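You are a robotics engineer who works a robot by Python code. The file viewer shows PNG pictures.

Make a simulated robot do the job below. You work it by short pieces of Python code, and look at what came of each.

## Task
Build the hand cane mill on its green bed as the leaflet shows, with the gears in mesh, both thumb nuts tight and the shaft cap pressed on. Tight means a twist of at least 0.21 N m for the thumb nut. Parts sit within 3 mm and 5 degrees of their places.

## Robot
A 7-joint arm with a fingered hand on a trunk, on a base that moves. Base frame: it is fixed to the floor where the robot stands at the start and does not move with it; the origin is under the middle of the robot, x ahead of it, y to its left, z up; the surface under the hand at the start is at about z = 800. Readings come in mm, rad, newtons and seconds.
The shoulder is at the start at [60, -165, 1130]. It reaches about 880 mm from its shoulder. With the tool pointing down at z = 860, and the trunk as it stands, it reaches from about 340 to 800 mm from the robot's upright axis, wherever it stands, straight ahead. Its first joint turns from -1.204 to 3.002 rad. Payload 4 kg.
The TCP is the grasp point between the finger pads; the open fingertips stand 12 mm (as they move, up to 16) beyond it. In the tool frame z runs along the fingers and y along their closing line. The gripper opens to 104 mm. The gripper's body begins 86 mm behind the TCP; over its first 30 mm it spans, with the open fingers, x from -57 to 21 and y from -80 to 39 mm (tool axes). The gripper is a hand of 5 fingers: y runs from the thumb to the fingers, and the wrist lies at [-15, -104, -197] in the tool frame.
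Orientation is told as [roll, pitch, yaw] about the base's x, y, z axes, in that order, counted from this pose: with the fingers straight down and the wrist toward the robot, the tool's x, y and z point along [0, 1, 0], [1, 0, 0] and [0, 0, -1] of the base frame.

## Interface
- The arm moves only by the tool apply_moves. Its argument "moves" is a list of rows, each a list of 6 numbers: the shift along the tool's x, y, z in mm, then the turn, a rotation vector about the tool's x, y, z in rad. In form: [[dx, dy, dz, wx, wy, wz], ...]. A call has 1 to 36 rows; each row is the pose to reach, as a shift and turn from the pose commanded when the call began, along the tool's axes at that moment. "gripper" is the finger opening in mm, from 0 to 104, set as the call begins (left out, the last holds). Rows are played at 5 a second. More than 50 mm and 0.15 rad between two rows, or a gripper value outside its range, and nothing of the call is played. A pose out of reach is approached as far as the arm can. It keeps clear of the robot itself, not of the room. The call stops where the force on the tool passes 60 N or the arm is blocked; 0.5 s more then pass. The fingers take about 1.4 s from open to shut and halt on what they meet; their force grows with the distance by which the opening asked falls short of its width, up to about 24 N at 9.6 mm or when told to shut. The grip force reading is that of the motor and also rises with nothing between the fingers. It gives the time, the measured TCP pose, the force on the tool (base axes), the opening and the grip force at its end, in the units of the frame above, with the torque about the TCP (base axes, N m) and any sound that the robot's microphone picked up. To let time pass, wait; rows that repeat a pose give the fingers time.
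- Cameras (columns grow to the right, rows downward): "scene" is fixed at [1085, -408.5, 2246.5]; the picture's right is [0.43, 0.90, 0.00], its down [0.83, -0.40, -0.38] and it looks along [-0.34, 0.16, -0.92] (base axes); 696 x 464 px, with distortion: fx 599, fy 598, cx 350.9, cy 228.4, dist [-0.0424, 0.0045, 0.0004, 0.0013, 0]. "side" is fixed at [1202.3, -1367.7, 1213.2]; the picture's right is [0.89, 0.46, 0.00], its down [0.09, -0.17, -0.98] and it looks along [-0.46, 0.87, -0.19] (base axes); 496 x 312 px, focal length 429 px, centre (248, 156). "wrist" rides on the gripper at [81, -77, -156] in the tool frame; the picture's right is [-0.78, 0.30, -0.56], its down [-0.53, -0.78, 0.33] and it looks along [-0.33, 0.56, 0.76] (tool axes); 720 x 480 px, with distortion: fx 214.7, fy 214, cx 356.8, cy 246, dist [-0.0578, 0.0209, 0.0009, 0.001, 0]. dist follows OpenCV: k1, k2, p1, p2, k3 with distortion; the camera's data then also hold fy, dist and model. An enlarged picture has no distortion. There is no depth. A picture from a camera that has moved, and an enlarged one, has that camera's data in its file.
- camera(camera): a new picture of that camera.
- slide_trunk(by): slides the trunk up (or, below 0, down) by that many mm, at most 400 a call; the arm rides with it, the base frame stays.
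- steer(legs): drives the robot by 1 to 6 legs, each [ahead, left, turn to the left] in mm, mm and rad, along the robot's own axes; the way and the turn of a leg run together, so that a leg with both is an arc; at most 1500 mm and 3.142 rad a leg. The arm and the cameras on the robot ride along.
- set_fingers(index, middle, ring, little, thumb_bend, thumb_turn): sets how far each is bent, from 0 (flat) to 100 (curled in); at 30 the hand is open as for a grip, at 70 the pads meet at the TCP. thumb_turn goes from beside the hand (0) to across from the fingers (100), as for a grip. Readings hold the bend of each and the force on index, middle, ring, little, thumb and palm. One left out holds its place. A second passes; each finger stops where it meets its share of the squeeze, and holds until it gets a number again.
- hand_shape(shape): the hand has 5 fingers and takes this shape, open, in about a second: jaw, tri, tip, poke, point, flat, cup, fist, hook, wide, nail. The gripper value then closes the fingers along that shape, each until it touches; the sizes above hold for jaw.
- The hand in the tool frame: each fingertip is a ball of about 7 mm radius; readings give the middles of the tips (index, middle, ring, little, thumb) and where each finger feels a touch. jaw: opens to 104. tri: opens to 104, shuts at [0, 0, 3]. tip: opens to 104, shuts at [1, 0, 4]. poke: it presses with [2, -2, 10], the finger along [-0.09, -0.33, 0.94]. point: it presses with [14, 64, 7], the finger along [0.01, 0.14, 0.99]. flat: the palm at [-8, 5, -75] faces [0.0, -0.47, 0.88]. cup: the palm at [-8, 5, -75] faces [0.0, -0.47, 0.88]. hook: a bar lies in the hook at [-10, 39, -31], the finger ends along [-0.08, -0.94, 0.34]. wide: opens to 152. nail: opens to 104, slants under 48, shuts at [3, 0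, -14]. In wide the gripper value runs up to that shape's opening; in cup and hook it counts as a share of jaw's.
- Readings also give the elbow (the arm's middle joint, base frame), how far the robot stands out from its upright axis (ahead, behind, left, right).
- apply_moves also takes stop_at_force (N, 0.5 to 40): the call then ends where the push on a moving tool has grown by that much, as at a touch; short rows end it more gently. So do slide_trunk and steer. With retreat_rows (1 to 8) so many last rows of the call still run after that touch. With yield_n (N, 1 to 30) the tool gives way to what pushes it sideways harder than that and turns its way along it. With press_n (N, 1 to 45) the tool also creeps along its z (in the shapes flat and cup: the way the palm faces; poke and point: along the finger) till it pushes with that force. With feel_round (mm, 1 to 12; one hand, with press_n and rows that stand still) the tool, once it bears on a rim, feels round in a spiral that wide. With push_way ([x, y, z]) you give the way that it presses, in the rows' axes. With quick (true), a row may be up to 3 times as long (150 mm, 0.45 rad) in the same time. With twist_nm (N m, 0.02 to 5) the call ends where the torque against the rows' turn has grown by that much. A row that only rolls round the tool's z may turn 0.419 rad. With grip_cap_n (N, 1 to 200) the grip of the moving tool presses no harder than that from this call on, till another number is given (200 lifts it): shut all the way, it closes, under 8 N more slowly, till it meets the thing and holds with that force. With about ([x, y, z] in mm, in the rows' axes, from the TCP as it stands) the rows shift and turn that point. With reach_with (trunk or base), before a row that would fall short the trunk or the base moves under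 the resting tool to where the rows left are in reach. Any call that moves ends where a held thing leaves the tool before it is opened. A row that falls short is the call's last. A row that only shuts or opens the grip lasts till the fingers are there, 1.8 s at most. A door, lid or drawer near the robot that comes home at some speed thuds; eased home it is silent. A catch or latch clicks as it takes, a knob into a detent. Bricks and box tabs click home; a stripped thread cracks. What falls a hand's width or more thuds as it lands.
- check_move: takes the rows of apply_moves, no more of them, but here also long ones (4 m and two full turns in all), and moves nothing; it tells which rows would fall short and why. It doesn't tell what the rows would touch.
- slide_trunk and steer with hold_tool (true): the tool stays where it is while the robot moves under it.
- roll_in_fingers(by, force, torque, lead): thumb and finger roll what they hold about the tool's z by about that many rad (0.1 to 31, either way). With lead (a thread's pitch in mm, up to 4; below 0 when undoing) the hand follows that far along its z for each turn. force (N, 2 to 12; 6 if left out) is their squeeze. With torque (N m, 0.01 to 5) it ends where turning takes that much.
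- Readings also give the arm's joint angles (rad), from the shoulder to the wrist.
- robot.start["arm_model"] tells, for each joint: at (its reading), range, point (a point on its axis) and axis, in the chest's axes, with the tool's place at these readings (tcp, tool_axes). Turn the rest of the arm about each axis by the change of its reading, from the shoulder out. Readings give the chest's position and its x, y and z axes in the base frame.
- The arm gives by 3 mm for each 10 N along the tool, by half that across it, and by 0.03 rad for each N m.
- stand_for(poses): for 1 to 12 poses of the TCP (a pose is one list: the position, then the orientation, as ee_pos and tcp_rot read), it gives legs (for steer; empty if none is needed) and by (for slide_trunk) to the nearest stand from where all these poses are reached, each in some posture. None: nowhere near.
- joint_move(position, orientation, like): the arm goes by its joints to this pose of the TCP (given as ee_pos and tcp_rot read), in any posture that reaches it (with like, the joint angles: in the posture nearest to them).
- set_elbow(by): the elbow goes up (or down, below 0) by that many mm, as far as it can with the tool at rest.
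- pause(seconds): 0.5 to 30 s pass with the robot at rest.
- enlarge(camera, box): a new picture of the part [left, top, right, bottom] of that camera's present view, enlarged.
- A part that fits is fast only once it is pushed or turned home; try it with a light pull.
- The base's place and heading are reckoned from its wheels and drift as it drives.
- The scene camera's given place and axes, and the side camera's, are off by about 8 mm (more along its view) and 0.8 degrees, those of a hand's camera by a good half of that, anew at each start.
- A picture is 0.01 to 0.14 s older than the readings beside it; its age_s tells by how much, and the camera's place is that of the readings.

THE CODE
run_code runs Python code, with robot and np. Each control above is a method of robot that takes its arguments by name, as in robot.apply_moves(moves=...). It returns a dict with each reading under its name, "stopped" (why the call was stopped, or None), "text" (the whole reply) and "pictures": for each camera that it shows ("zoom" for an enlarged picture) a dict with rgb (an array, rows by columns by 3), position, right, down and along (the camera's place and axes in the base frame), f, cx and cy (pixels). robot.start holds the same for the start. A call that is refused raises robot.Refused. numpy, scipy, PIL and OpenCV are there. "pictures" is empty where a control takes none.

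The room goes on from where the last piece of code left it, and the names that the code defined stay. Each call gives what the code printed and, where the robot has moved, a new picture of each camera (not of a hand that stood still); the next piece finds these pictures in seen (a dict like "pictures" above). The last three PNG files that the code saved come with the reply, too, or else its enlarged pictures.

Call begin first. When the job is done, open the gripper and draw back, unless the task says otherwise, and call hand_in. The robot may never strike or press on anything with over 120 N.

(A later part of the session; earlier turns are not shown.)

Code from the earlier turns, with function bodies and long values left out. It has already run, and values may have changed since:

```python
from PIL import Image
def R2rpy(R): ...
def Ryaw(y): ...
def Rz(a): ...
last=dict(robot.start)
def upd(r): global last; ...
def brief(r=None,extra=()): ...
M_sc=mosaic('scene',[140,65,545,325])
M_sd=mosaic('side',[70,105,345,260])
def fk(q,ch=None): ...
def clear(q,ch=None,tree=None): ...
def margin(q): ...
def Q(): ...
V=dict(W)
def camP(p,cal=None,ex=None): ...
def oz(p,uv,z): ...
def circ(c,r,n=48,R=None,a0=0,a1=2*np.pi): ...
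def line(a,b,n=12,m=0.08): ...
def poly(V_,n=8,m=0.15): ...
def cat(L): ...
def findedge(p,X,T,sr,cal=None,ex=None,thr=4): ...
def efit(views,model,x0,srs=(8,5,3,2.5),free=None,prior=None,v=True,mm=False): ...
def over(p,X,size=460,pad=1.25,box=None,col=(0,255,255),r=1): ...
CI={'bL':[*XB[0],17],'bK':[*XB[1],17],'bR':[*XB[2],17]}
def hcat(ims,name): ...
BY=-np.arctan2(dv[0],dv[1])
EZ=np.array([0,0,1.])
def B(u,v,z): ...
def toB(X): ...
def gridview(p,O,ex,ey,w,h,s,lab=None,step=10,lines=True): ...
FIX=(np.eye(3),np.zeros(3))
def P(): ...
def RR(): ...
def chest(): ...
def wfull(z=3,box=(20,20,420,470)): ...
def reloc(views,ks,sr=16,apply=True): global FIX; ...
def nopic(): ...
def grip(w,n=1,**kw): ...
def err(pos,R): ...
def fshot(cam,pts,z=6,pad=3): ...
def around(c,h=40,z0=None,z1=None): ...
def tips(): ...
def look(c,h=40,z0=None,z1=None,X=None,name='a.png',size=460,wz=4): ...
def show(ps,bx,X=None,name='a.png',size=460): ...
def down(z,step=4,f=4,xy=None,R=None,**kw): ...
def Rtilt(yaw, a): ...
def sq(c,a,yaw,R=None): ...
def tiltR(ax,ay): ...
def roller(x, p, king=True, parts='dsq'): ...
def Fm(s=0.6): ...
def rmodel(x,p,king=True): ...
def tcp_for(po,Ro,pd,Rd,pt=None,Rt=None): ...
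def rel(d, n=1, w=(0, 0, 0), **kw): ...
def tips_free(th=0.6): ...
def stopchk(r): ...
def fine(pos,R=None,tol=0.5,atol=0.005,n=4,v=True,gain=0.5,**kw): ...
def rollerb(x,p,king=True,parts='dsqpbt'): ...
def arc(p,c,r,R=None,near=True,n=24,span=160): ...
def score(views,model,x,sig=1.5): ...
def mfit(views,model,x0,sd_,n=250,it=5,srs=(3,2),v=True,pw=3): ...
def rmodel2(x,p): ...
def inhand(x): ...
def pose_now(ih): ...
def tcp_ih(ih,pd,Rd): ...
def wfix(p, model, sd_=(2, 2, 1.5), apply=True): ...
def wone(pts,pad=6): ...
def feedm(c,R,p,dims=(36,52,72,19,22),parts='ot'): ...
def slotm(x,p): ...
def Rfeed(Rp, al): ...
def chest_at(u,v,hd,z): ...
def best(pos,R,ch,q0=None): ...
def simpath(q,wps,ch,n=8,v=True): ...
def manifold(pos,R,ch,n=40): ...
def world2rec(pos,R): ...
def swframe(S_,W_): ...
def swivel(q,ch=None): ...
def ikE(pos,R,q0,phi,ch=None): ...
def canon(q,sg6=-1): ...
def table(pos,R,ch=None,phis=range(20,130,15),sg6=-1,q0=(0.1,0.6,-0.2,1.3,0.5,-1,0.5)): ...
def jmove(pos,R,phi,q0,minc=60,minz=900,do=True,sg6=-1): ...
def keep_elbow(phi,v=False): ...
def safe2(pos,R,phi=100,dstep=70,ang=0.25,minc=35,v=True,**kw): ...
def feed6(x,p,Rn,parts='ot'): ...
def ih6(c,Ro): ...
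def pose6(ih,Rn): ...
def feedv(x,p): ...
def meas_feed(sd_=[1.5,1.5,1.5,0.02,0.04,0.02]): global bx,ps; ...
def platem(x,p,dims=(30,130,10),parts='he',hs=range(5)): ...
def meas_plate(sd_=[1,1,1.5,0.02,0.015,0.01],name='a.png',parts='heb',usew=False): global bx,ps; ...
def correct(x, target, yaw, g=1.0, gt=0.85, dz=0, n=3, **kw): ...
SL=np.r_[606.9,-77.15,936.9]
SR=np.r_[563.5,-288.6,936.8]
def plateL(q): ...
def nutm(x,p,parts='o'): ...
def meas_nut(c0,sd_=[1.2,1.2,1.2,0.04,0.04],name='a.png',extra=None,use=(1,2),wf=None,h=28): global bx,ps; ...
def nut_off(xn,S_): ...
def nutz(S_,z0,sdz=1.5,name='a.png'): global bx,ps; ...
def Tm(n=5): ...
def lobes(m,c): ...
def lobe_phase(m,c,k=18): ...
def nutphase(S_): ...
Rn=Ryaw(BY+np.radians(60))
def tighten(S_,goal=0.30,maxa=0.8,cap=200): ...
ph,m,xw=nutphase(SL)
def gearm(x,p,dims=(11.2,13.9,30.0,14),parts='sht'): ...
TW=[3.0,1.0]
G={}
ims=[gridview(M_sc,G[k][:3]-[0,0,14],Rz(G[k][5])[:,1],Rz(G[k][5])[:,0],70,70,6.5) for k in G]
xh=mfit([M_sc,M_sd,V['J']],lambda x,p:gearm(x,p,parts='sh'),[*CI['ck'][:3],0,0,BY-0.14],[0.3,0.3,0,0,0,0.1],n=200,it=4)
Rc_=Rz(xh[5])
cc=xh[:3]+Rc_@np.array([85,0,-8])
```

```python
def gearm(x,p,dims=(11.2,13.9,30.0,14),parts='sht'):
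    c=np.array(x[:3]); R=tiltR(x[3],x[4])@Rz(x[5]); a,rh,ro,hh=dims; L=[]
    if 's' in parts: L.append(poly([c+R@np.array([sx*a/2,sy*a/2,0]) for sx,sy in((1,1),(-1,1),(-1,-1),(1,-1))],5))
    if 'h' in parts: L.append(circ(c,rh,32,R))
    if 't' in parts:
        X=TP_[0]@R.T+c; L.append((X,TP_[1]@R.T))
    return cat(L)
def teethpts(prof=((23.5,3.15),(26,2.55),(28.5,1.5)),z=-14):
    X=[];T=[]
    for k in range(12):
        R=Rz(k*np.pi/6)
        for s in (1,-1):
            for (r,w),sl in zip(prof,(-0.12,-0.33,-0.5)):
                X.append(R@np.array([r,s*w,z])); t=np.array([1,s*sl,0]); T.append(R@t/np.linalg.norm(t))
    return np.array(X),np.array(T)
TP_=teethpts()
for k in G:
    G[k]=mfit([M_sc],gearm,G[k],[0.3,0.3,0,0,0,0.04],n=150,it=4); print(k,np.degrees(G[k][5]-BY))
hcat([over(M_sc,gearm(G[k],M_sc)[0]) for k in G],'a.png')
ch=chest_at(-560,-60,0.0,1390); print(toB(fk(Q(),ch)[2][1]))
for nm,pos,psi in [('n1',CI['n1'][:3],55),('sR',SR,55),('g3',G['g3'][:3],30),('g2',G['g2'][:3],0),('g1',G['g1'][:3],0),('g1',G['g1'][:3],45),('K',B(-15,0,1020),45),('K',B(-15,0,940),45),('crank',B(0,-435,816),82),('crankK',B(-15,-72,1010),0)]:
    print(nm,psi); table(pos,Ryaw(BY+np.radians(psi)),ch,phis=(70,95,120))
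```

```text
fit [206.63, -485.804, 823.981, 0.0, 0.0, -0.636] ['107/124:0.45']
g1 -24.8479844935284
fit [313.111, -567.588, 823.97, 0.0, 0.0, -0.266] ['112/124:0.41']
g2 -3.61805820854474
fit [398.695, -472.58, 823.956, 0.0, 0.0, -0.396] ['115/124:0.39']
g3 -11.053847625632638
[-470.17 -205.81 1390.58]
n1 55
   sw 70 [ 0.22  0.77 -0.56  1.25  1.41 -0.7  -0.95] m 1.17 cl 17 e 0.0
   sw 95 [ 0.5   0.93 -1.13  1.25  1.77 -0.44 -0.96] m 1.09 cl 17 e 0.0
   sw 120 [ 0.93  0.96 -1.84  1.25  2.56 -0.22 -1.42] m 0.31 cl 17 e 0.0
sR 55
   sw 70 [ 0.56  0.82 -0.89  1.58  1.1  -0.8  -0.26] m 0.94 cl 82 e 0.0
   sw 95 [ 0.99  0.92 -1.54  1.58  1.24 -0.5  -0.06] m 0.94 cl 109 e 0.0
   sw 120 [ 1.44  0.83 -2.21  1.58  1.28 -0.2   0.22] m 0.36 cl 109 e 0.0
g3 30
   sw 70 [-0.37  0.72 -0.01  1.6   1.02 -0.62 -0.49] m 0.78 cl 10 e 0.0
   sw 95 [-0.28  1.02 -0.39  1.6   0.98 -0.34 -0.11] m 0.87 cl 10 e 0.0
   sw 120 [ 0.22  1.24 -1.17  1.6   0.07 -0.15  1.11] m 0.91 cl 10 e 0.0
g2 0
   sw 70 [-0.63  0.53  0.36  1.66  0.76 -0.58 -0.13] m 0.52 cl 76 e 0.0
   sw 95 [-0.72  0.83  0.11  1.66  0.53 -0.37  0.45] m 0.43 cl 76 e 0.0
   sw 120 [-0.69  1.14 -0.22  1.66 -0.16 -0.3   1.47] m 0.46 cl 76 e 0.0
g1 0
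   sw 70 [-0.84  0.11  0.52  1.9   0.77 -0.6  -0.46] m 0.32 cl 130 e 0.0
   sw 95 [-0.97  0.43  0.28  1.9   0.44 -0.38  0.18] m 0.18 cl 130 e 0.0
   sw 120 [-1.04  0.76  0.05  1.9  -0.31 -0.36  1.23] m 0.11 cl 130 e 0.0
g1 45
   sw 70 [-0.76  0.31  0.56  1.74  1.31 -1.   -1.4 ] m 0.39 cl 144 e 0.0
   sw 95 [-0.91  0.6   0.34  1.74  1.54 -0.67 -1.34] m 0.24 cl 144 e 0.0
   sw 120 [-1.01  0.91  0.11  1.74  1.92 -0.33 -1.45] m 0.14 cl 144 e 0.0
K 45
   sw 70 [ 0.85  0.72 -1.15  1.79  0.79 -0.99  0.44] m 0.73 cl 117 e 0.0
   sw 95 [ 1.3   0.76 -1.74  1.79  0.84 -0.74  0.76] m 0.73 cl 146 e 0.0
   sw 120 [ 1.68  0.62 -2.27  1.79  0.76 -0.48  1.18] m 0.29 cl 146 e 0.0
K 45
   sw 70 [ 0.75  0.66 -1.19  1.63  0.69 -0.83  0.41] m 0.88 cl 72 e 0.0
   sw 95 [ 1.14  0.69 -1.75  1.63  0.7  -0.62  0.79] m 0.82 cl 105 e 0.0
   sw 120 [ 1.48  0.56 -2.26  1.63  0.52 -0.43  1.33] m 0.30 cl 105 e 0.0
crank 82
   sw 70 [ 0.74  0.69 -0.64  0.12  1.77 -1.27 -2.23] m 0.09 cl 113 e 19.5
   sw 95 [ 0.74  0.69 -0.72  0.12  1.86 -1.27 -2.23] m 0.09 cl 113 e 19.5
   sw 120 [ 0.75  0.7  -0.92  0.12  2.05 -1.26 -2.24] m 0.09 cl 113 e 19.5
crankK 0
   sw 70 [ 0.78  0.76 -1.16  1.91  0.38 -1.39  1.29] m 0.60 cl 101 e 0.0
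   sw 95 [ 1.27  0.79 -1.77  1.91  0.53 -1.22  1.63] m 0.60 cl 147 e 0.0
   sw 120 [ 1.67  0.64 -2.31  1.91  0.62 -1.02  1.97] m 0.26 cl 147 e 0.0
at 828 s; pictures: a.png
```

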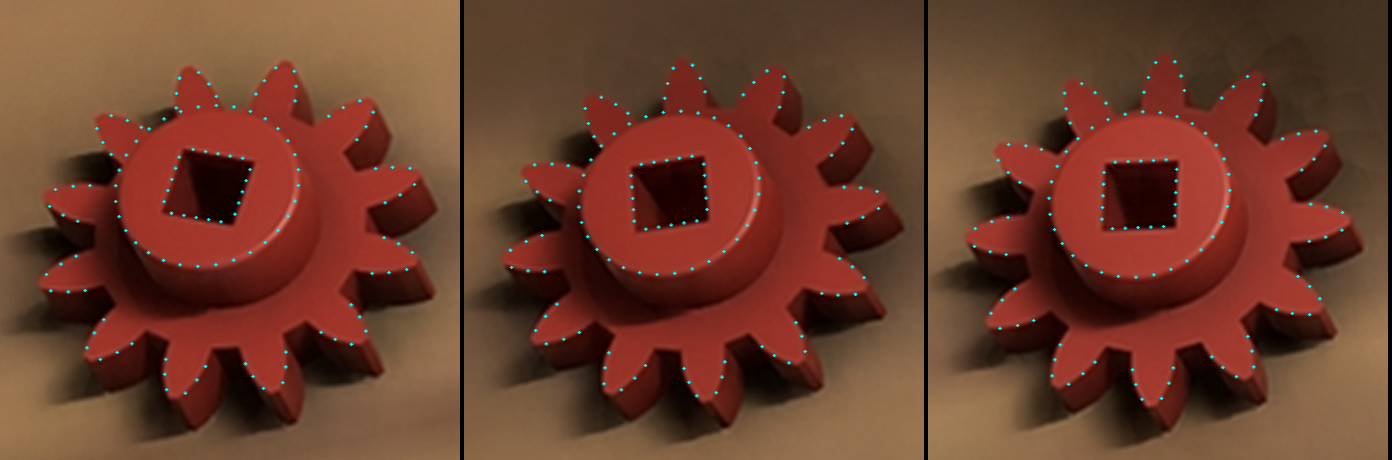

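```python
import inspect
names=['upd','brief','P','RR','Q','chest','Ryaw','goto','rel','fine','safe','safe2','keep_elbow','swivel','predict','clear','margin','ik','ikE','table','chest_at','jmove','grip','Fm','Tm','tips','fshot','wshot','wone','wfull','around','box3','look','show','over','efit','mfit','wfix','reloc','inhand','pose_now','tcp_ih','tcp_for','correct','roller','platem','plateL','nutm','meas_nut','nut_off','nutz','nutphase','tighten','gearm']
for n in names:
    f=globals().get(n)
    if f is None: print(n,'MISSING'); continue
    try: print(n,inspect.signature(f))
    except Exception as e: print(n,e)
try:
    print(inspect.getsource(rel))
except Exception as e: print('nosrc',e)
print(P(),Q(),chest())
print(CI.keys())
```

```text
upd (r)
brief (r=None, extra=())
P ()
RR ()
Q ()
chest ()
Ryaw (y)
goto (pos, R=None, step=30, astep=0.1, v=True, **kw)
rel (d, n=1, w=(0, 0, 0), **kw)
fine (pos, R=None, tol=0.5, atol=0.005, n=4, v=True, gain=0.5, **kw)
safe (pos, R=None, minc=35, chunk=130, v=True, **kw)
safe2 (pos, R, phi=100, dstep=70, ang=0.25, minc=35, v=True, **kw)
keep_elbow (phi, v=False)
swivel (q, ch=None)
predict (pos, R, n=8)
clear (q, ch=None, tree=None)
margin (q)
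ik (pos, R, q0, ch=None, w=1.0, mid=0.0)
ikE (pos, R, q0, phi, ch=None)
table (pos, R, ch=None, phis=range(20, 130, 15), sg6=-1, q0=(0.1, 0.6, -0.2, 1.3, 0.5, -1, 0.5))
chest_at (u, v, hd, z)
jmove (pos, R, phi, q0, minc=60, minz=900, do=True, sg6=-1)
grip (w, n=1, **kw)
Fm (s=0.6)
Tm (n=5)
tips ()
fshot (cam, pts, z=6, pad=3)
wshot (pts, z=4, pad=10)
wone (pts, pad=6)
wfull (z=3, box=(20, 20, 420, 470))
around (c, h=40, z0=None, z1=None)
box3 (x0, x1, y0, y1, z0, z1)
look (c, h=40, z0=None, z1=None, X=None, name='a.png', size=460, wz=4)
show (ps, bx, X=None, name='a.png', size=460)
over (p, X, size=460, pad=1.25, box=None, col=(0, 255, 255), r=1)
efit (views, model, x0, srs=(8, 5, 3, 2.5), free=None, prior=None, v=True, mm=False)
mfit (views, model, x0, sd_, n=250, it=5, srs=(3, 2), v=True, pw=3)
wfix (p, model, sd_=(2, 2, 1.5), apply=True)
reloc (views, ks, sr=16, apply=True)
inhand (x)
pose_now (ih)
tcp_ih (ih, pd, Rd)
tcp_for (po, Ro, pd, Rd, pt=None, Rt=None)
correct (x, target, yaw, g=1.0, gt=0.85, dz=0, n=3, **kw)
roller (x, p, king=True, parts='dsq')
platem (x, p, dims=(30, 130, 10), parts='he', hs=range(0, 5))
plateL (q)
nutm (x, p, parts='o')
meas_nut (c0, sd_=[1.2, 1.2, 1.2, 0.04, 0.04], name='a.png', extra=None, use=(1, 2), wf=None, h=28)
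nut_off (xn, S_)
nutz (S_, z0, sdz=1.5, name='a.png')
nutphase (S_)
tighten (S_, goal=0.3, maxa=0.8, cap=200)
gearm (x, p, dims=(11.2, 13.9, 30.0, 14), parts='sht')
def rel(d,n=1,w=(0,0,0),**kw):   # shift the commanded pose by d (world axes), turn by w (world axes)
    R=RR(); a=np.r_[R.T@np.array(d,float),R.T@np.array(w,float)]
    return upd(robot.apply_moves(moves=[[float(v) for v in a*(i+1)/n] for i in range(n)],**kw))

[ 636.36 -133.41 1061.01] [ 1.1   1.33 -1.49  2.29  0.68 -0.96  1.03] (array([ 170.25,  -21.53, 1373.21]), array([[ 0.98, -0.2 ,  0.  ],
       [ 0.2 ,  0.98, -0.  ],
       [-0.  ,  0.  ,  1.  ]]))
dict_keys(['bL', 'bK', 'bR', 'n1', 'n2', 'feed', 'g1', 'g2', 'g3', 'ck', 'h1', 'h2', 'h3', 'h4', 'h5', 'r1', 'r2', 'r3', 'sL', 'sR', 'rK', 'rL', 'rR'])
at 828 s; pictures: none, as the robot has not moved
```

```python
def best(pos,psi,ch,phis=(60,75,90,105)):
    out=[]
    R=Ryaw(BY+np.radians(psi)); q=np.array((0.1,0.6,-0.2,1.3,0.5,-1,0.5))
    for ph in (20,40)+tuple(phis):
        q,e=ikE(np.array(pos,float),R,q,ph,ch); q,e=ikE(np.array(pos,float),R,canon(q,-1),ph,ch)
        if ph in phis: out.append('sw%d m%.2f cl%.0f e%.0f q2 %.2f'%(ph,margin(q),clear(q,ch),e,q[1]))
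    return ' | '.join(out)
n1=CI['n1'][:3]
print([ (k,toB(CI[k][:3]).round(0)) for k in ('n1','g1','g2','g3','ck')])
for st in [(-560,-60,0,1390),(-520,-60,0,1390),(-520,-140,0,1390)]:
    ch=chest_at(st[0],st[1],st[2],st[3]); print('STAND',st)
    for psi in (0,45,60,75,90):
        print(' n1',psi,best(n1,psi,ch))
    for psi in (45,60):
        print(' sR',psi,best(SR+[0,0,0],psi,ch))
```

```text
[('n1', array([ -27., -235.,  817.])), ('g1', array([-309., -373.,  824.])), ('g2', array([-189., -431.,  824.])), ('g3', array([-124., -321.,  824.])), ('ck', array([ -72., -425.,  826.]))]
STAND (-560, -60, 0, 1390)
 n1 0 sw60 m1.00 cl-8 e0 q2 0.68 | sw75 m1.00 cl6 e0 q2 0.82 | sw90 m1.00 cl16 e0 q2 0.91 | sw105 m0.98 cl22 e0 q2 0.95
 n1 45 sw60 m1.08 cl17 e0 q2 0.68 | sw75 m1.19 cl17 e0 q2 0.82 | sw90 m1.19 cl17 e0 q2 0.93 | sw105 m1.16 cl17 e0 q2 0.98
 n1 60 sw60 m1.08 cl19 e0 q2 0.68 | sw75 m1.17 cl19 e0 q2 0.80 | sw90 m1.08 cl19 e0 q2 0.90 | sw105 m0.76 cl19 e0 q2 0.95
 n1 75 sw60 m0.99 cl37 e0 q2 0.67 | sw75 m1.04 cl37 e0 q2 0.78 | sw90 m0.91 cl37 e0 q2 0.86 | sw105 m0.61 cl37 e0 q2 0.90
 n1 90 sw60 m0.83 cl63 e0 q2 0.64 | sw75 m0.90 cl63 e0 q2 0.73 | sw90 m0.85 cl63 e0 q2 0.80 | sw105 m0.57 cl63 e0 q2 0.83
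 sR 45 sw60 m0.88 cl54 e0 q2 0.74 | sw75 m0.88 cl85 e0 q2 0.86 | sw90 m0.88 cl109 e0 q2 0.92 | sw105 m0.72 cl109 e0 q2 0.91
 sR 60 sw60 m0.97 cl65 e0 q2 0.73 | sw75 m0.97 cl96 e0 q2 0.84 | sw90 m0.97 cl110 e0 q2 0.91 | sw105 m0.75 cl110 e0 q2 0.90
STAND (-520, -60, 0, 1390)
 n1 0 sw60 m0.88 cl-5 e0 q2 0.68 | sw75 m0.88 cl8 e0 q2 0.84 | sw90 m0.88 cl18 e0 q2 0.95 | sw105 m0.88 cl23 e0 q2 1.00
 n1 45 sw60 m1.06 cl17 e0 q2 0.68 | sw75 m1.06 cl17 e0 q2 0.83 | sw90 m1.06 cl17 e0 q2 0.96 | sw105 m1.06 cl17 e0 q2 1.04
 n1 60 sw60 m1.09 cl19 e0 q2 0.69 | sw75 m1.15 cl19 e0 q2 0.83 | sw90 m1.15 cl19 e0 q2 0.95 | sw105 m0.94 cl19 e0 q2 1.02
 n1 75 sw60 m1.00 cl37 e0 q2 0.69 | sw75 m1.15 cl37 e0 q2 0.82 | sw90 m1.02 cl37 e0 q2 0.92 | sw105 m0.72 cl37 e0 q2 0.98
 n1 90 sw60 m0.84 cl63 e0 q2 0.68 | sw75 m0.98 cl63 e0 q2 0.79 | sw90 m0.94 cl63 e0 q2 0.88 | sw105 m0.66 cl63 e0 q2 0.93
 sR 45 sw60 m0.74 cl59 e0 q2 0.77 | sw75 m0.74 cl91 e0 q2 0.91 | sw90 m0.74 cl109 e0 q2 0.98 | sw105 m0.71 cl109 e0 q2 0.97
 sR 60 sw60 m0.82 cl71 e0 q2 0.76 | sw75 m0.82 cl104 e0 q2 0.90 | sw90 m0.82 cl110 e0 q2 0.97 | sw105 m0.74 cl110 e0 q2 0.97
STAND (-520, -140, 0, 1390)
 n1 0 sw60 m0.88 cl11 e0 q2 0.67 | sw75 m0.88 cl19 e0 q2 0.78 | sw90 m0.88 cl23 e0 q2 0.83 | sw105 m0.71 cl23 e0 q2 0.82
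 n1 45 sw60 m1.00 cl17 e0 q2 0.67 | sw75 m1.00 cl17 e0 q2 0.81 | sw90 m1.00 cl17 e0 q2 0.90 | sw105 m0.94 cl17 e0 q2 0.93
 n1 60 sw60 m1.07 cl19 e0 q2 0.67 | sw75 m1.08 cl19 e0 q2 0.80 | sw90 m1.08 cl19 e0 q2 0.89 | sw105 m0.97 cl19 e0 q2 0.92
 n1 75 sw60 m1.06 cl37 e0 q2 0.66 | sw75 m1.18 cl37 e0 q2 0.78 | sw90 m1.14 cl37 e0 q2 0.86 | sw105 m0.85 cl37 e0 q2 0.88
 n1 90 sw60 m0.96 cl63 e0 q2 0.64 | sw75 m1.11 cl63 e0 q2 0.74 | sw90 m0.99 cl63 e0 q2 0.81 | sw105 m0.69 cl63 e0 q2 0.83
 sR 45 sw60 m0.78 cl85 e0 q2 0.67 | sw75 m0.78 cl109 e0 q2 0.77 | sw90 m0.78 cl109 e0 q2 0.79 | sw105 m0.60 cl109 e0 q2 0.75
 sR 60 sw60 m0.85 cl98 e0 q2 0.67 | sw75 m0.85 cl110 e0 q2 0.76 | sw90 m0.85 cl110 e0 q2 0.80 | sw105 m0.63 cl110 e0 q2 0.77
at 828 s; pictures: none, as the robot has not moved
```

```python
for st in [(-560,-60,0,1390),(-540,-140,0,1390)]:
    ch=chest_at(st[0],st[1],st[2],st[3]); print('STAND',st)
    print(' n1',90,best(n1,90,ch)); print(' sR',50,best(SR,50,ch))
    for k in ('g1','g2','g3'):
        for psi in (0,45,90): print(' ',k,psi,best(CI[k][:3]-[0,0,7],psi,ch))
    for nm,c in (('K',B(-15,0,937)),('L',B(15,43,937)),('R',B(15,-43,937))):
        for psi in (0,45,90): print(' ',nm,psi,best(c,psi,ch))
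print(robot.start.keys()); print({k:last[k] for k in last if k not in('pictures','text')})
```

```text
STAND (-560, -60, 0, 1390)
 n1 90 sw60 m0.83 cl63 e0 q2 0.64 | sw75 m0.90 cl63 e0 q2 0.73 | sw90 m0.85 cl63 e0 q2 0.80 | sw105 m0.57 cl63 e0 q2 0.83
 sR 50 sw60 m0.91 cl58 e0 q2 0.73 | sw75 m0.91 cl89 e0 q2 0.86 | sw90 m0.91 cl108 e0 q2 0.92 | sw105 m0.73 cl108 e0 q2 0.91
  g1 0 sw60 m0.40 cl133 e0 q2 -0.01 | sw75 m0.29 cl133 e0 q2 0.17 | sw90 m0.21 cl133 e0 q2 0.36 | sw105 m0.16 cl133 e0 q2 0.56
  g1 45 sw60 m0.48 cl146 e0 q2 0.20 | sw75 m0.37 cl146 e0 q2 0.36 | sw90 m0.28 cl146 e0 q2 0.54 | sw105 m0.21 cl146 e0 q2 0.72
  g1 90 sw60 m0.50 cl132 e0 q2 0.43 | sw75 m0.52 cl132 e0 q2 0.59 | sw90 m0.45 cl132 e0 q2 0.76 | sw105 m0.42 cl132 e0 q2 0.94
  g2 0 sw60 m0.59 cl78 e0 q2 0.41 | sw75 m0.51 cl78 e0 q2 0.58 | sw90 m0.46 cl78 e0 q2 0.77 | sw105 m0.44 cl78 e0 q2 0.95
  g2 45 sw60 m0.72 cl157 e0 q2 0.55 | sw75 m0.65 cl157 e0 q2 0.70 | sw90 m0.60 cl157 e0 q2 0.86 | sw105 m0.59 cl157 e0 q2 1.02
  g2 90 sw60 m0.53 cl151 e0 q2 0.70 | sw75 m0.67 cl151 e0 q2 0.83 | sw90 m0.81 cl151 e0 q2 0.96 | sw105 m0.78 cl151 e0 q2 1.09
  g3 0 sw60 m0.75 cl-29 e0 q2 0.58 | sw75 m0.78 cl-29 e0 q2 0.77 | sw90 m0.81 cl-29 e0 q2 0.95 | sw105 m0.81 cl-29 e0 q2 1.11
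  g3 45 sw60 m0.86 cl38 e0 q2 0.62 | sw75 m0.86 cl38 e0 q2 0.79 | sw90 m0.91 cl38 e0 q2 0.96 | sw105 m1.02 cl38 e0 q2 1.11
  g3 90 sw60 m0.71 cl51 e0 q2 0.70 | sw75 m0.86 cl51 e0 q2 0.84 | sw90 m1.00 cl51 e0 q2 0.97 | sw105 m0.74 cl51 e0 q2 1.07
  K 0 sw60 m0.67 cl38 e0 q2 0.50 | sw75 m0.72 cl84 e0 q2 0.55 | sw90 m0.80 cl108 e0 q2 0.54 | sw105 m0.53 cl109 e0 q2 0.48
  K 45 sw60 m0.89 cl42 e0 q2 0.60 | sw75 m0.89 cl83 e0 q2 0.68 | sw90 m0.89 cl103 e0 q2 0.70 | sw105 m0.60 cl103 e0 q2 0.65
  K 90 sw60 m0.94 cl62 e0 q2 0.53 | sw75 m1.01 cl105 e0 q2 0.61 | sw90 m0.99 cl125 e0 q2 0.63 | sw105 m0.67 cl125 e0 q2 0.60
  L 0 sw60 m0.71 cl40 e0 q2 0.37 | sw75 m0.76 cl92 e0 q2 0.41 | sw90 m0.80 cl132 e0 q2 0.40 | sw105 m0.55 cl138 e0 q2 0.35
  L 45 sw60 m0.88 cl48 e0 q2 0.48 | sw75 m0.94 cl97 e0 q2 0.54 | sw90 m0.90 cl132 e0 q2 0.55 | sw105 m0.60 cl132 e0 q2 0.51
  L 90 sw60 m0.80 cl65 e0 q2 0.40 | sw75 m0.86 cl105 e0 q2 0.46 | sw90 m0.87 cl146 e0 q2 0.47 | sw105 m0.67 cl153 e0 q2 0.45
  R 0 sw60 m0.76 cl42 e0 q2 0.56 | sw75 m0.81 cl83 e0 q2 0.63 | sw90 m0.88 cl119 e0 q2 0.64 | sw105 m0.58 cl132 e0 q2 0.59
  R 45 sw60 m0.96 cl51 e0 q2 0.64 | sw75 m0.96 cl89 e0 q2 0.73 | sw90 m0.96 cl122 e0 q2 0.76 | sw105 m0.66 cl126 e0 q2 0.73
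  R 90 sw60 m0.90 cl72 e0 q2 0.56 | sw75 m1.03 cl113 e0 q2 0.63 | sw90 m0.96 cl147 e0 q2 0.66 | sw105 m0.67 cl148 e0 q2 0.65
STAND (-540, -140, 0, 1390)
 n1 90 sw60 m0.95 cl63 e0 q2 0.62 | sw75 m1.09 cl63 e0 q2 0.71 | sw90 m0.93 cl63 e0 q2 0.77 | sw105 m0.63 cl63 e0 q2 0.79
 sR 50 sw60 m0.87 cl85 e0 q2 0.65 | sw75 m0.87 cl108 e0 q2 0.74 | sw90 m0.87 cl108 e0 q2 0.78 | sw105 m0.63 cl108 e0 q2 0.74
  g1 0 sw60 m0.27 cl133 e0 q2 -0.13 | sw75 m0.24 cl133 e0 q2 0.07 | sw90 m0.20 cl133 e0 q2 0.27 | sw105 m0.18 cl133 e0 q2 0.49
  g1 45 sw60 m0.40 cl146 e0 q2 0.07 | sw75 m0.31 cl146 e0 q2 0.26 | sw90 m0.25 cl146 e0 q2 0.46 | sw105 m0.21 cl146 e0 q2 0.66
  g1 90 sw60 m0.52 cl132 e0 q2 0.35 | sw75 m0.46 cl132 e0 q2 0.54 | sw90 m0.42 cl132 e0 q2 0.73 | sw105 m0.42 cl132 e0 q2 0.93
  g2 0 sw60 m0.51 cl78 e0 q2 0.37 | sw75 m0.47 cl78 e0 q2 0.56 | sw90 m0.45 cl78 e0 q2 0.76 | sw105 m0.49 cl78 e0 q2 0.96
  g2 45 sw60 m0.63 cl157 e0 q2 0.46 | sw75 m0.56 cl157 e0 q2 0.64 | sw90 m0.53 cl157 e0 q2 0.82 | sw105 m0.54 cl157 e0 q2 1.00
  g2 90 sw60 m0.62 cl151 e0 q2 0.62 | sw75 m0.80 cl151 e0 q2 0.78 | sw90 m0.83 cl151 e0 q2 0.95 | sw105 m0.89 cl151 e0 q2 1.10
  g3 0 sw60 m0.70 cl-29 e0 q2 0.65 | sw75 m0.70 cl-29 e0 q2 0.83 | sw90 m0.70 cl-29 e0 q2 0.98 | sw105 m0.70 cl-29 e0 q2 1.07
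  g3 45 sw60 m0.83 cl38 e0 q2 0.62 | sw75 m0.85 cl38 e0 q2 0.80 | sw90 m0.85 cl38 e0 q2 0.98 | sw105 m0.85 cl38 e0 q2 1.11
  g3 90 sw60 m0.83 cl51 e0 q2 0.68 | sw75 m1.01 cl51 e0 q2 0.84 | sw90 m1.09 cl51 e0 q2 0.97 | sw105 m0.85 cl51 e0 q2 1.06
  K 0 sw60 m0.60 cl58 e0 q2 0.31 | sw75 m0.65 cl101 e0 q2 0.34 | sw90 m0.72 cl109 e0 q2 0.32 | sw105 m0.50 cl109 e0 q2 0.25
  K 45 sw60 m0.86 cl67 e0 q2 0.46 | sw75 m0.90 cl103 e0 q2 0.50 | sw90 m0.83 cl103 e0 q2 0.50 | sw105 m0.55 cl103 e0 q2 0.44
  K 90 sw60 m0.81 cl92 e0 q2 0.41 | sw75 m0.86 cl125 e0 q2 0.46 | sw90 m0.87 cl125 e0 q2 0.47 | sw105 m0.62 cl125 e0 q2 0.43
  L 0 sw60 m0.58 cl61 e0 q2 0.18 | sw75 m0.60 cl110 e0 q2 0.20 | sw90 m0.58 cl138 e0 q2 0.18 | sw105 m0.53 cl138 e0 q2 0.12
  L 45 sw60 m0.72 cl74 e0 q2 0.32 | sw75 m0.76 cl118 e0 q2 0.36 | sw90 m0.75 cl132 e0 q2 0.35 | sw105 m0.57 cl132 e0 q2 0.31
  L 90 sw60 m0.66 cl87 e0 q2 0.26 | sw75 m0.70 cl126 e0 q2 0.30 | sw90 m0.70 cl153 e0 q2 0.30 | sw105 m0.63 cl153 e0 q2 0.27
  R 0 sw60 m0.67 cl63 e0 q2 0.40 | sw75 m0.72 cl103 e0 q2 0.44 | sw90 m0.80 cl131 e0 q2 0.43 | sw105 m0.53 cl132 e0 q2 0.37
  R 45 sw60 m0.92 cl78 e0 q2 0.52 | sw75 m0.98 cl113 e0 q2 0.58 | sw90 m0.89 cl126 e0 q2 0.59 | sw105 m0.59 cl126 e0 q2 0.54
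  R 90 sw60 m0.85 cl104 e0 q2 0.45 | sw75 m0.91 cl140 e0 q2 0.51 | sw90 m0.93 cl148 e0 q2 0.53 | sw105 m0.66 cl148 e0 q2 0.50
dict_keys(['stopped', 'text', 't', 'ee_pos', 'tcp_rot', 'force', 'ft_torque', 'width', 'gripper_force', 'shape', 'bend', 'finger forces', 'fingertips', 'joint angles', 'elbow', 'trunk travel left (down, up)', 'robot x, y, heading', 'stands out', 'chest position', 'chest axes', 'pictures', 'arm_model'])
{'stopped': None, 't': 827.6, 'ee_pos': [635.0, -137.7, 1061.4], 'tcp_rot': [0.002, -0.001, 0.395], 'force': [-0.6, 0.0, 0.2], 'ft_torque': [0.01, -0.02, 0.01], 'width': 43.9, 'gripper_force': 0.1, 'shape': 'tri', 'bend': [53.0, 53.0, 95.0, 96.0, 53.0, 100.0], 'finger forces': [0.0, 0.1, 0.0, 0.0, 0.0, 0.0], 'fingertips': [[9.2, 28.9, 4.0], [-8.2, 29.1, 4.0], [-25.4, -7.9, -56.2], [-35.9, -8.6, -62.0], [0.7, -31.3, 3.1]], 'joint angles': [1.101, 1.328, -1.487, 2.295, 0.679, -0.963, 1.026], 'elbow': [411.4, -472.6, 1330.5], "joints allow a turn about the tool's z of": [1.92, -3.84], 'trunk travel left (down, up)': [-868.0, 42.0], 'robot x, y, heading': [164.0, -17.5, 0.198], 'stands out': [505.0, 240.0, 240.0, 562.0], 'chest position': [169.3, -24.1, 1373.6], 'chest axes': [[0.981, 0.1941, -0.0016], [-0.194, 0.981, 0.0033], [0.0022, -0.003, 1.0]]}
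at 828 s; pictures: none, as the robot has not moved
```

```python
def rec2w(xy): return FIX[0]@np.r_[xy[0],xy[1],0]+FIX[1]
def drive_to(u,v,hd,do=True,minc=60):
    x,y,h=last['robot x, y, heading']; cur=rec2w((x,y)); dh=np.arctan2(FIX[0][1,0],FIX[0][0,0]); h=h+dh
    tg=B(u,v,0); d=Rz(h).T@(tg-cur); c0,R0=chest(); q=Q()
    cl=[]
    for s in np.linspace(0,1,8):
        ch=(c0+(tg-cur)*np.array([1,1,0])*s,R0); cl.append((clear(q,ch),*toB(fk(q,ch)[0]).round()))
    for s in np.linspace(0,1,6):
        Rr=Rz((hd-h)*s); ch=(np.r_[tg[:2],0]+Rr@(c0-np.r_[cur[:2],0]),Rr@R0); cl.append((clear(q,ch),*toB(fk(q,ch)[0]).round()))
    print(np.round(cl).astype(int).tolist()); legs=[[float(d[0]),float(d[1]),0.0]]
    if abs(hd-h)>0.01: legs.append([0.0,0.0,float(hd-h)])
    print(legs)
    if do:
        assert min(c[0] for c in cl)>minc
        upd(robot.steer(legs=legs)); brief(extra=('robot x, y, heading',))
drive_to(-540,-110,0.0,do=False)
```

```text
[[221, 39, 61, 1061], [209, 26, 34, 1061], [197, 12, 7, 1061], [185, -1, -21, 1061], [174, -15, -48, 1061], [164, -28, -75, 1061], [154, -42, -102, 1061], [145, -55, -129, 1061], [145, -55, -129, 1061], [144, -56, -149, 1061], [143, -58, -168, 1061], [142, -61, -187, 1061], [141, -64, -207, 1061], [137, -69, -226, 1061]]
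[[-161.47942437871106, -137.30223214721627, 0.0], [0.0, 0.0, -0.20170187499150777]]
at 828 s; pictures: none, as the robot has not moved
```

```python
drive_to(-540,-110,0.0)
print(toB(P()).round(), Q(), swivel(Q()))
CI['nL']=np.r_[SL[:2],936.3,14.9]
safe2(B(-10,-260,1010),Ryaw(BY+np.radians(75)),phi=90)
w=wfull(3,(20,20,520,470))
Image.fromarray(w['rgb']).save('a.png')
x=reloc([w],['n1','g1','g2','g3','ck','nL','sR'],sr=20,apply=False)
```

```text
[[221, 39, 61, 1061], [209, 26, 34, 1061], [197, 12, 7, 1061], [185, -1, -21, 1061], [174, -15, -48, 1061], [164, -28, -75, 1061], [154, -42, -102, 1061], [145, -55, -129, 1061], [145, -55, -129, 1061], [144, -56, -149, 1061], [143, -58, -168, 1061], [142, -61, -187, 1061], [141, -64, -207, 1061], [137, -69, -226, 1061]]
[[-161.47942437871106, -137.30223214721627, 0.0], [0.0, 0.0, -0.20170187499150777]]
t 830.4 pos [471.6, -392.1, 1060.8] rot [0.001, -0.004, 0.197] F [-0.4, 0.1, -0.1] T [0.01, 0.04, 0.03] w 43.9 gf 0.0 stop None robot x, y, heading [35.3, -181.5, -0.004]
[ -68. -224. 1060.] [ 1.1   1.33 -1.49  2.3   0.68 -0.96  1.03] 94.50501871067964
at [ 522.7 -435.6 1008.5] [0.  0.  1.1] q [ 0.79  1.2  -1.09  1.72  1.74 -0.87 -0.84] F [-0.1, 0.4, -0.6] clear 145 margin 0.80 sw 89 chest z 1375.9
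reloc dx dy dth(mrad) dz [-1.38 -2.69 -1.91 -1.02] [('n1', 0.2), ('g3', 0.6), ('ck', 0.1), ('nL', 0.3), ('sR', 1.1)]
at 838 s; pictures: scene, wrist, side, a.png
```

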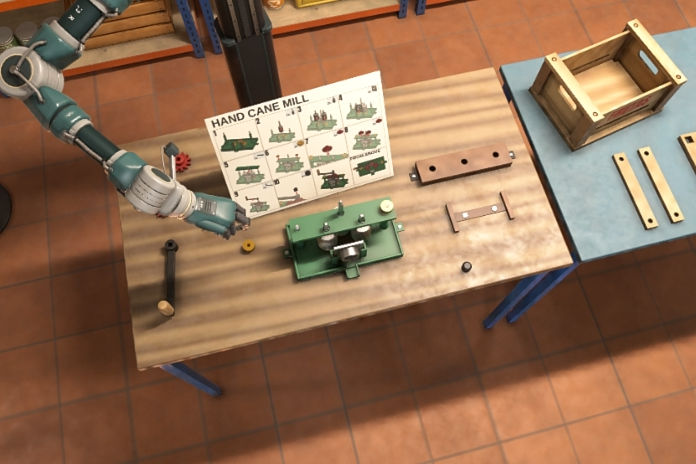

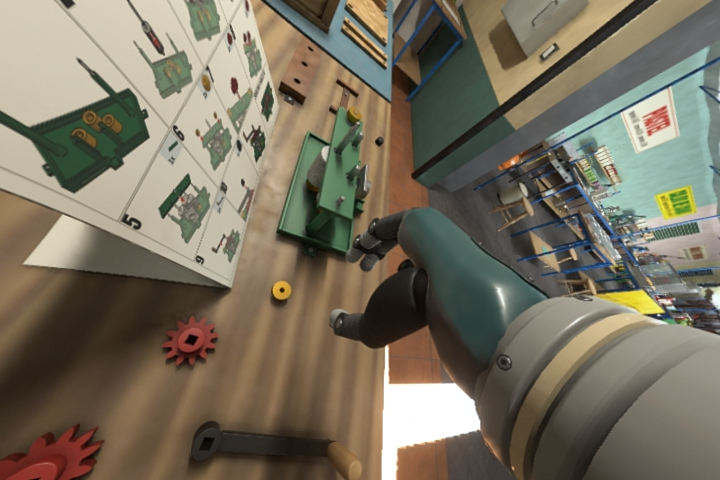

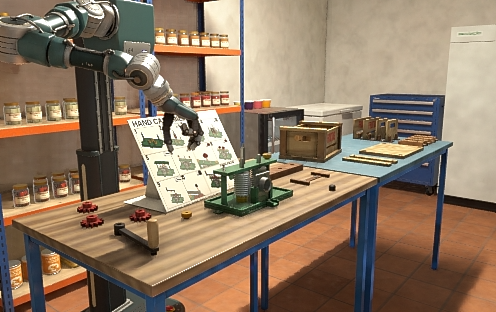

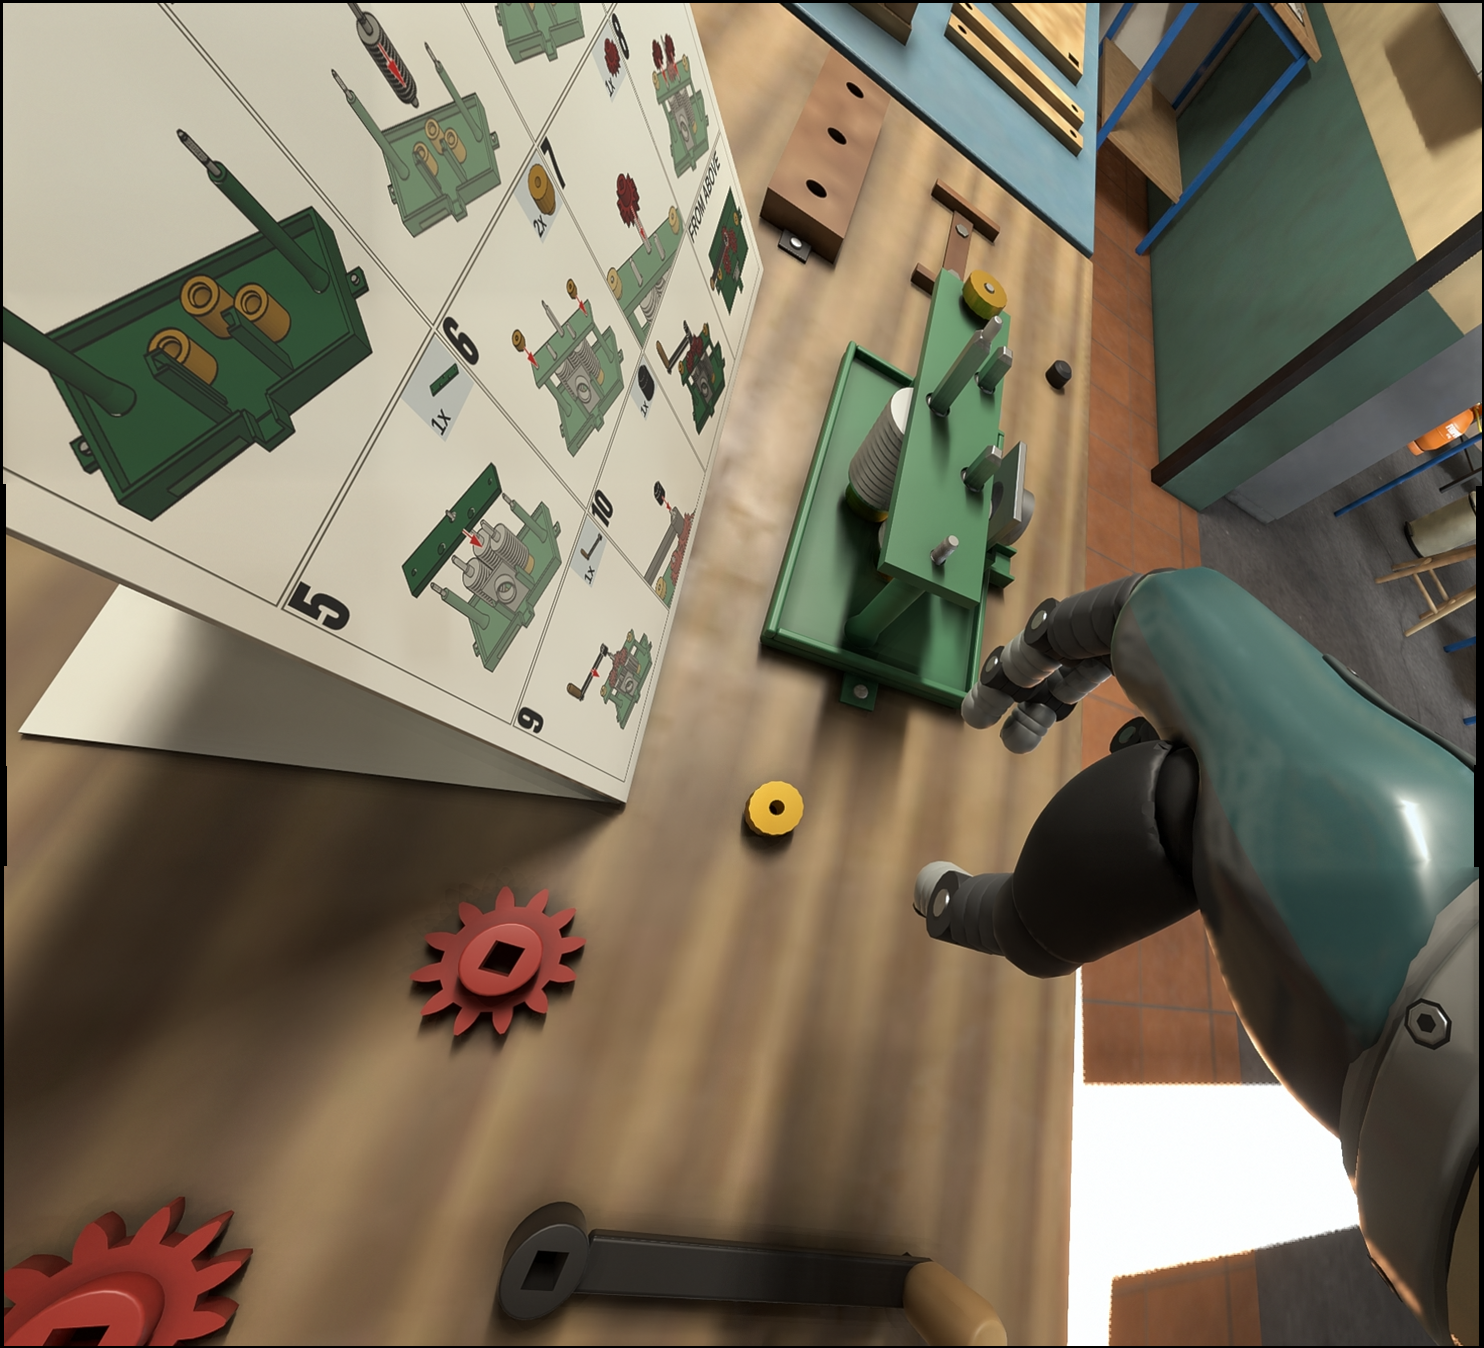

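```python
x=reloc([w],['n1','g3','ck','nL','sR'],sr=20,apply=True)
upd(robot.hand_shape(shape='tip')); grip(48,2)
n1=CI['n1'][:3].copy(); Rn=Ryaw(BY+np.radians(88))
safe2(n1+[0,0,45],Rn,phi=85)
m=wone(around(n1,25),3)
xw=mfit([m],nutm,n1,[2,2,0],n=100,it=4)
print('nut seen by wrist',xw,xw-n1, last['fingertips'])
bx=around(n1+[0,0,15],45); ps=[fshot('scene',bx),fshot('side',bx),wone(bx)]
show(ps,bx,lambda p:nutm(n1,p)[0])
```

```text
reloc dx dy dth(mrad) dz [-1.38 -2.69 -1.91 -1.02] [('n1', 0.2), ('g3', 0.6), ('ck', 0.1), ('nL', 0.3), ('sR', 1.1)]
at [ 510.  -407.3  861.4] [ 0.   -0.    1.34] q [ 0.65  0.94 -1.15  1.38  1.81 -0.83 -1.31] F [0.3, -1.0, 0.7] clear 76 margin 1.05 sw 88 chest z 1373.2
fit [510.206, -409.18, 817.406] ['26/58:0.91']
nut seen by wrist [ 510.21 -409.18  817.41] [-0.82 -1.32  0.  ] [[-0.1, 31.0, 3.5], [-8.6, -3.9, -47.7], [-25.4, -7.9, -56.2], [-35.9, -8.6, -62.0], [-0.2, -31.0, 3.0]]
at 844 s; pictures: scene, wrist, side, a.png
```

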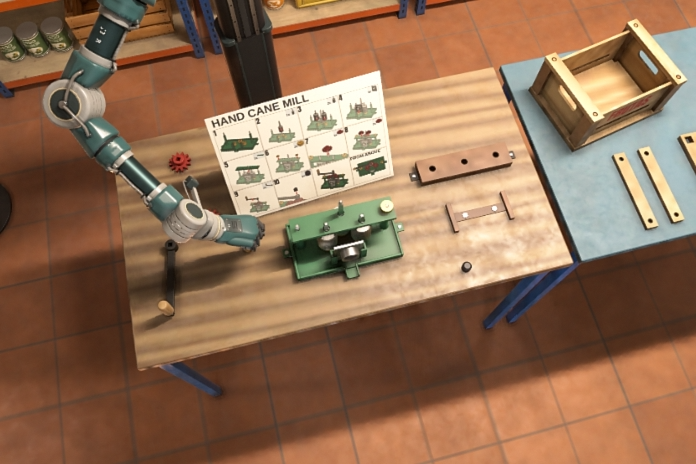

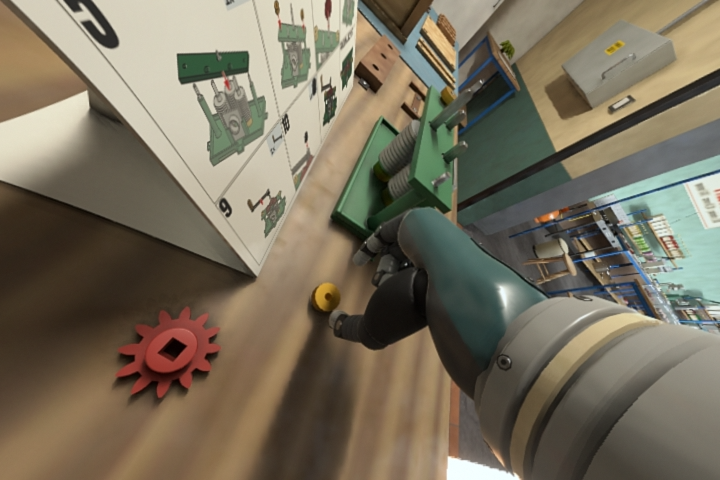

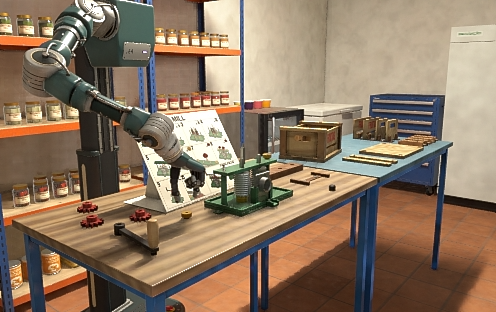

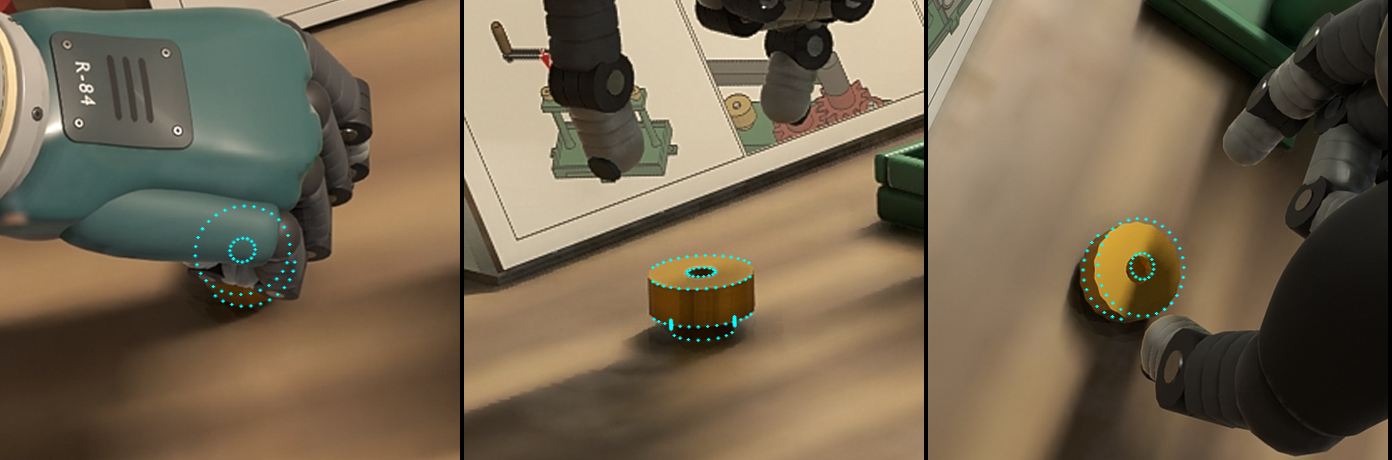

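```python
stopchk(rel(xw+[0,0,12]-P(),3))
m=wone(around(n1,25),3); xw=mfit([m],nutm,xw,[1.5,1.5,0],n=100,it=4); print(xw-P(),R2rpy(RR()))
stopchk(rel(xw+[0,0,-1.8]-P(),4,stop_at_force=3))
m=wone(around(n1,25),3); xw=mfit([m],nutm,xw,[1.5,1.5,0],n=100,it=4); print('nut in tool',RR().T@(xw-P()),last['force'],last['finger forces'])
bx=around(n1,32); ps=[fshot('side',bx),wone(bx)]
tp=np.array([P()+RR()@np.array(last['fingertips'][i]) for i in (0,4)])
show(ps,bx,lambda p:np.vstack([nutm(xw if p['cam']=='wrist' else n1,p)[0],tp]),size=600)
```

```text
fit [508.942, -409.676, 817.406] ['24/58:0.72']
[ -1.82  -1.46 -12.89] [-0.   -0.    1.34]
fit [508.794, -409.529, 817.406] ['29/58:0.77']
nut in tool [-0.31 -0.75 -2.21] [-0.1, 0.3, -0.2] [0.0, 0.1, 0.0, 0.0, 0.0, 0.0]
at 846 s; pictures: scene, wrist, side, a.png
```

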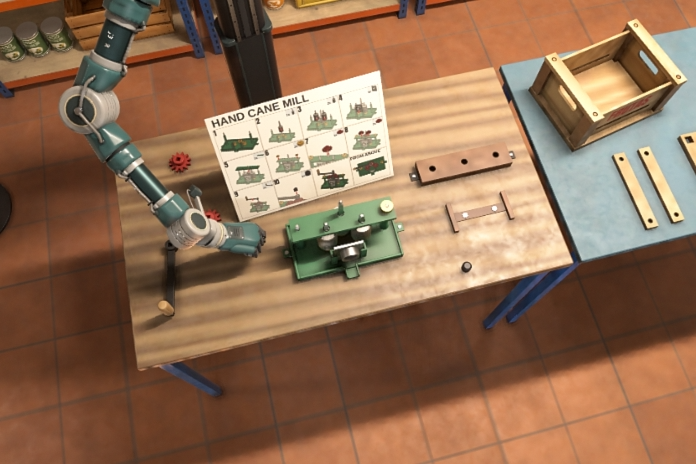

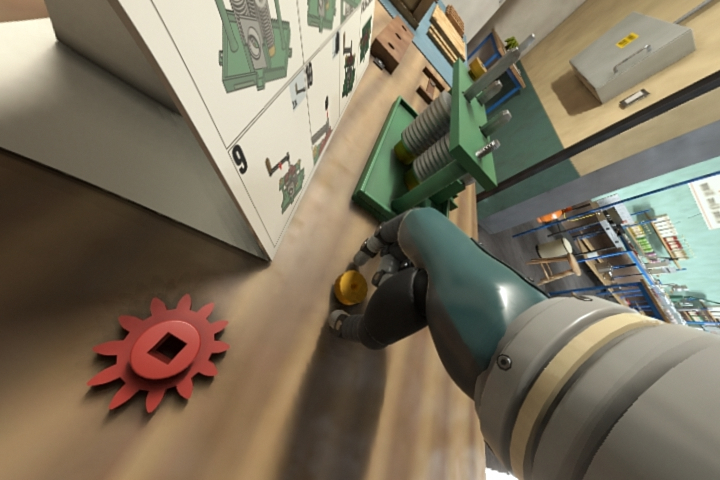

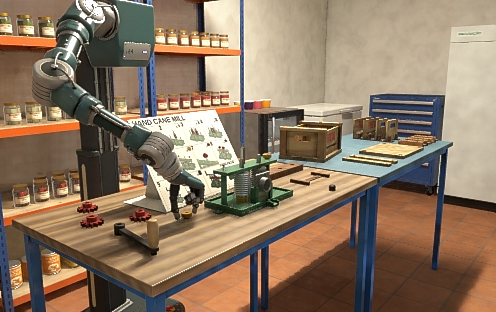

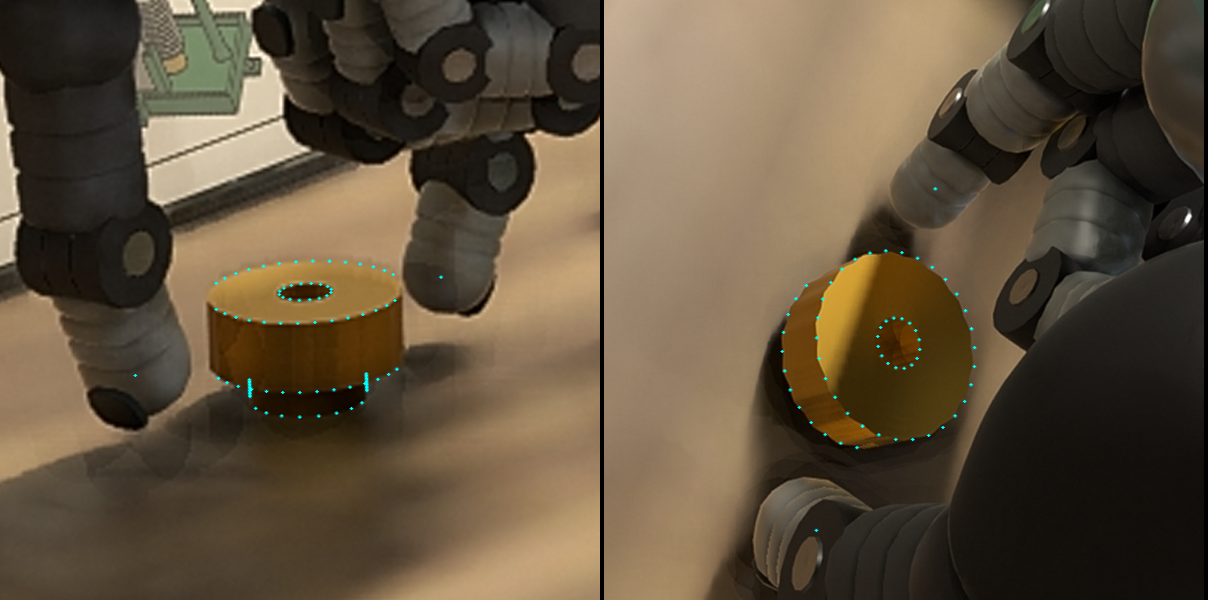

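```python
grip(34,1); grip(15,3,grip_cap_n=10); brief(extra=('finger forces','fingertips'))
stopchk(rel([0,0,25],4))
xn=meas_nut(np.r_[P()+[0,0,2],0,0],[1.5,1.5,1.5,0.04,0.04])
print('in tool',RR().T@(xn[:3]-P()),last['finger forces'],last['width'])
```

```text
t 849.0 pos [508.2, -409.8, 816.7] rot [-0.001, -0.002, 1.34] F [0.0, 0.2, 0.3] T [-0.02, 0.0, -0.01] w 23.3 gf 10.0 stop None finger forces [9.0, 0.0, 0.0, 0.1, 9.2, 0.0] fingertips [[-0.1, 18.8, 3.8], [-7.8, -4.4, -56.8], [-25.0, -6.3, -64.1], [-35.9, -6.8, -68.8], [-0.3, -18.2, 3.3]]
fit [509.598, -406.886, 842.233, 0.013, -0.008] ['75/90:0.29', '24/58:0.80']
in tool [-1.45  2.74 -2.73] [9.2, 0.1, 0.0, 0.1, 9.0, 0.1] 23.3
at 850 s; pictures: scene, wrist, side, a.png
```

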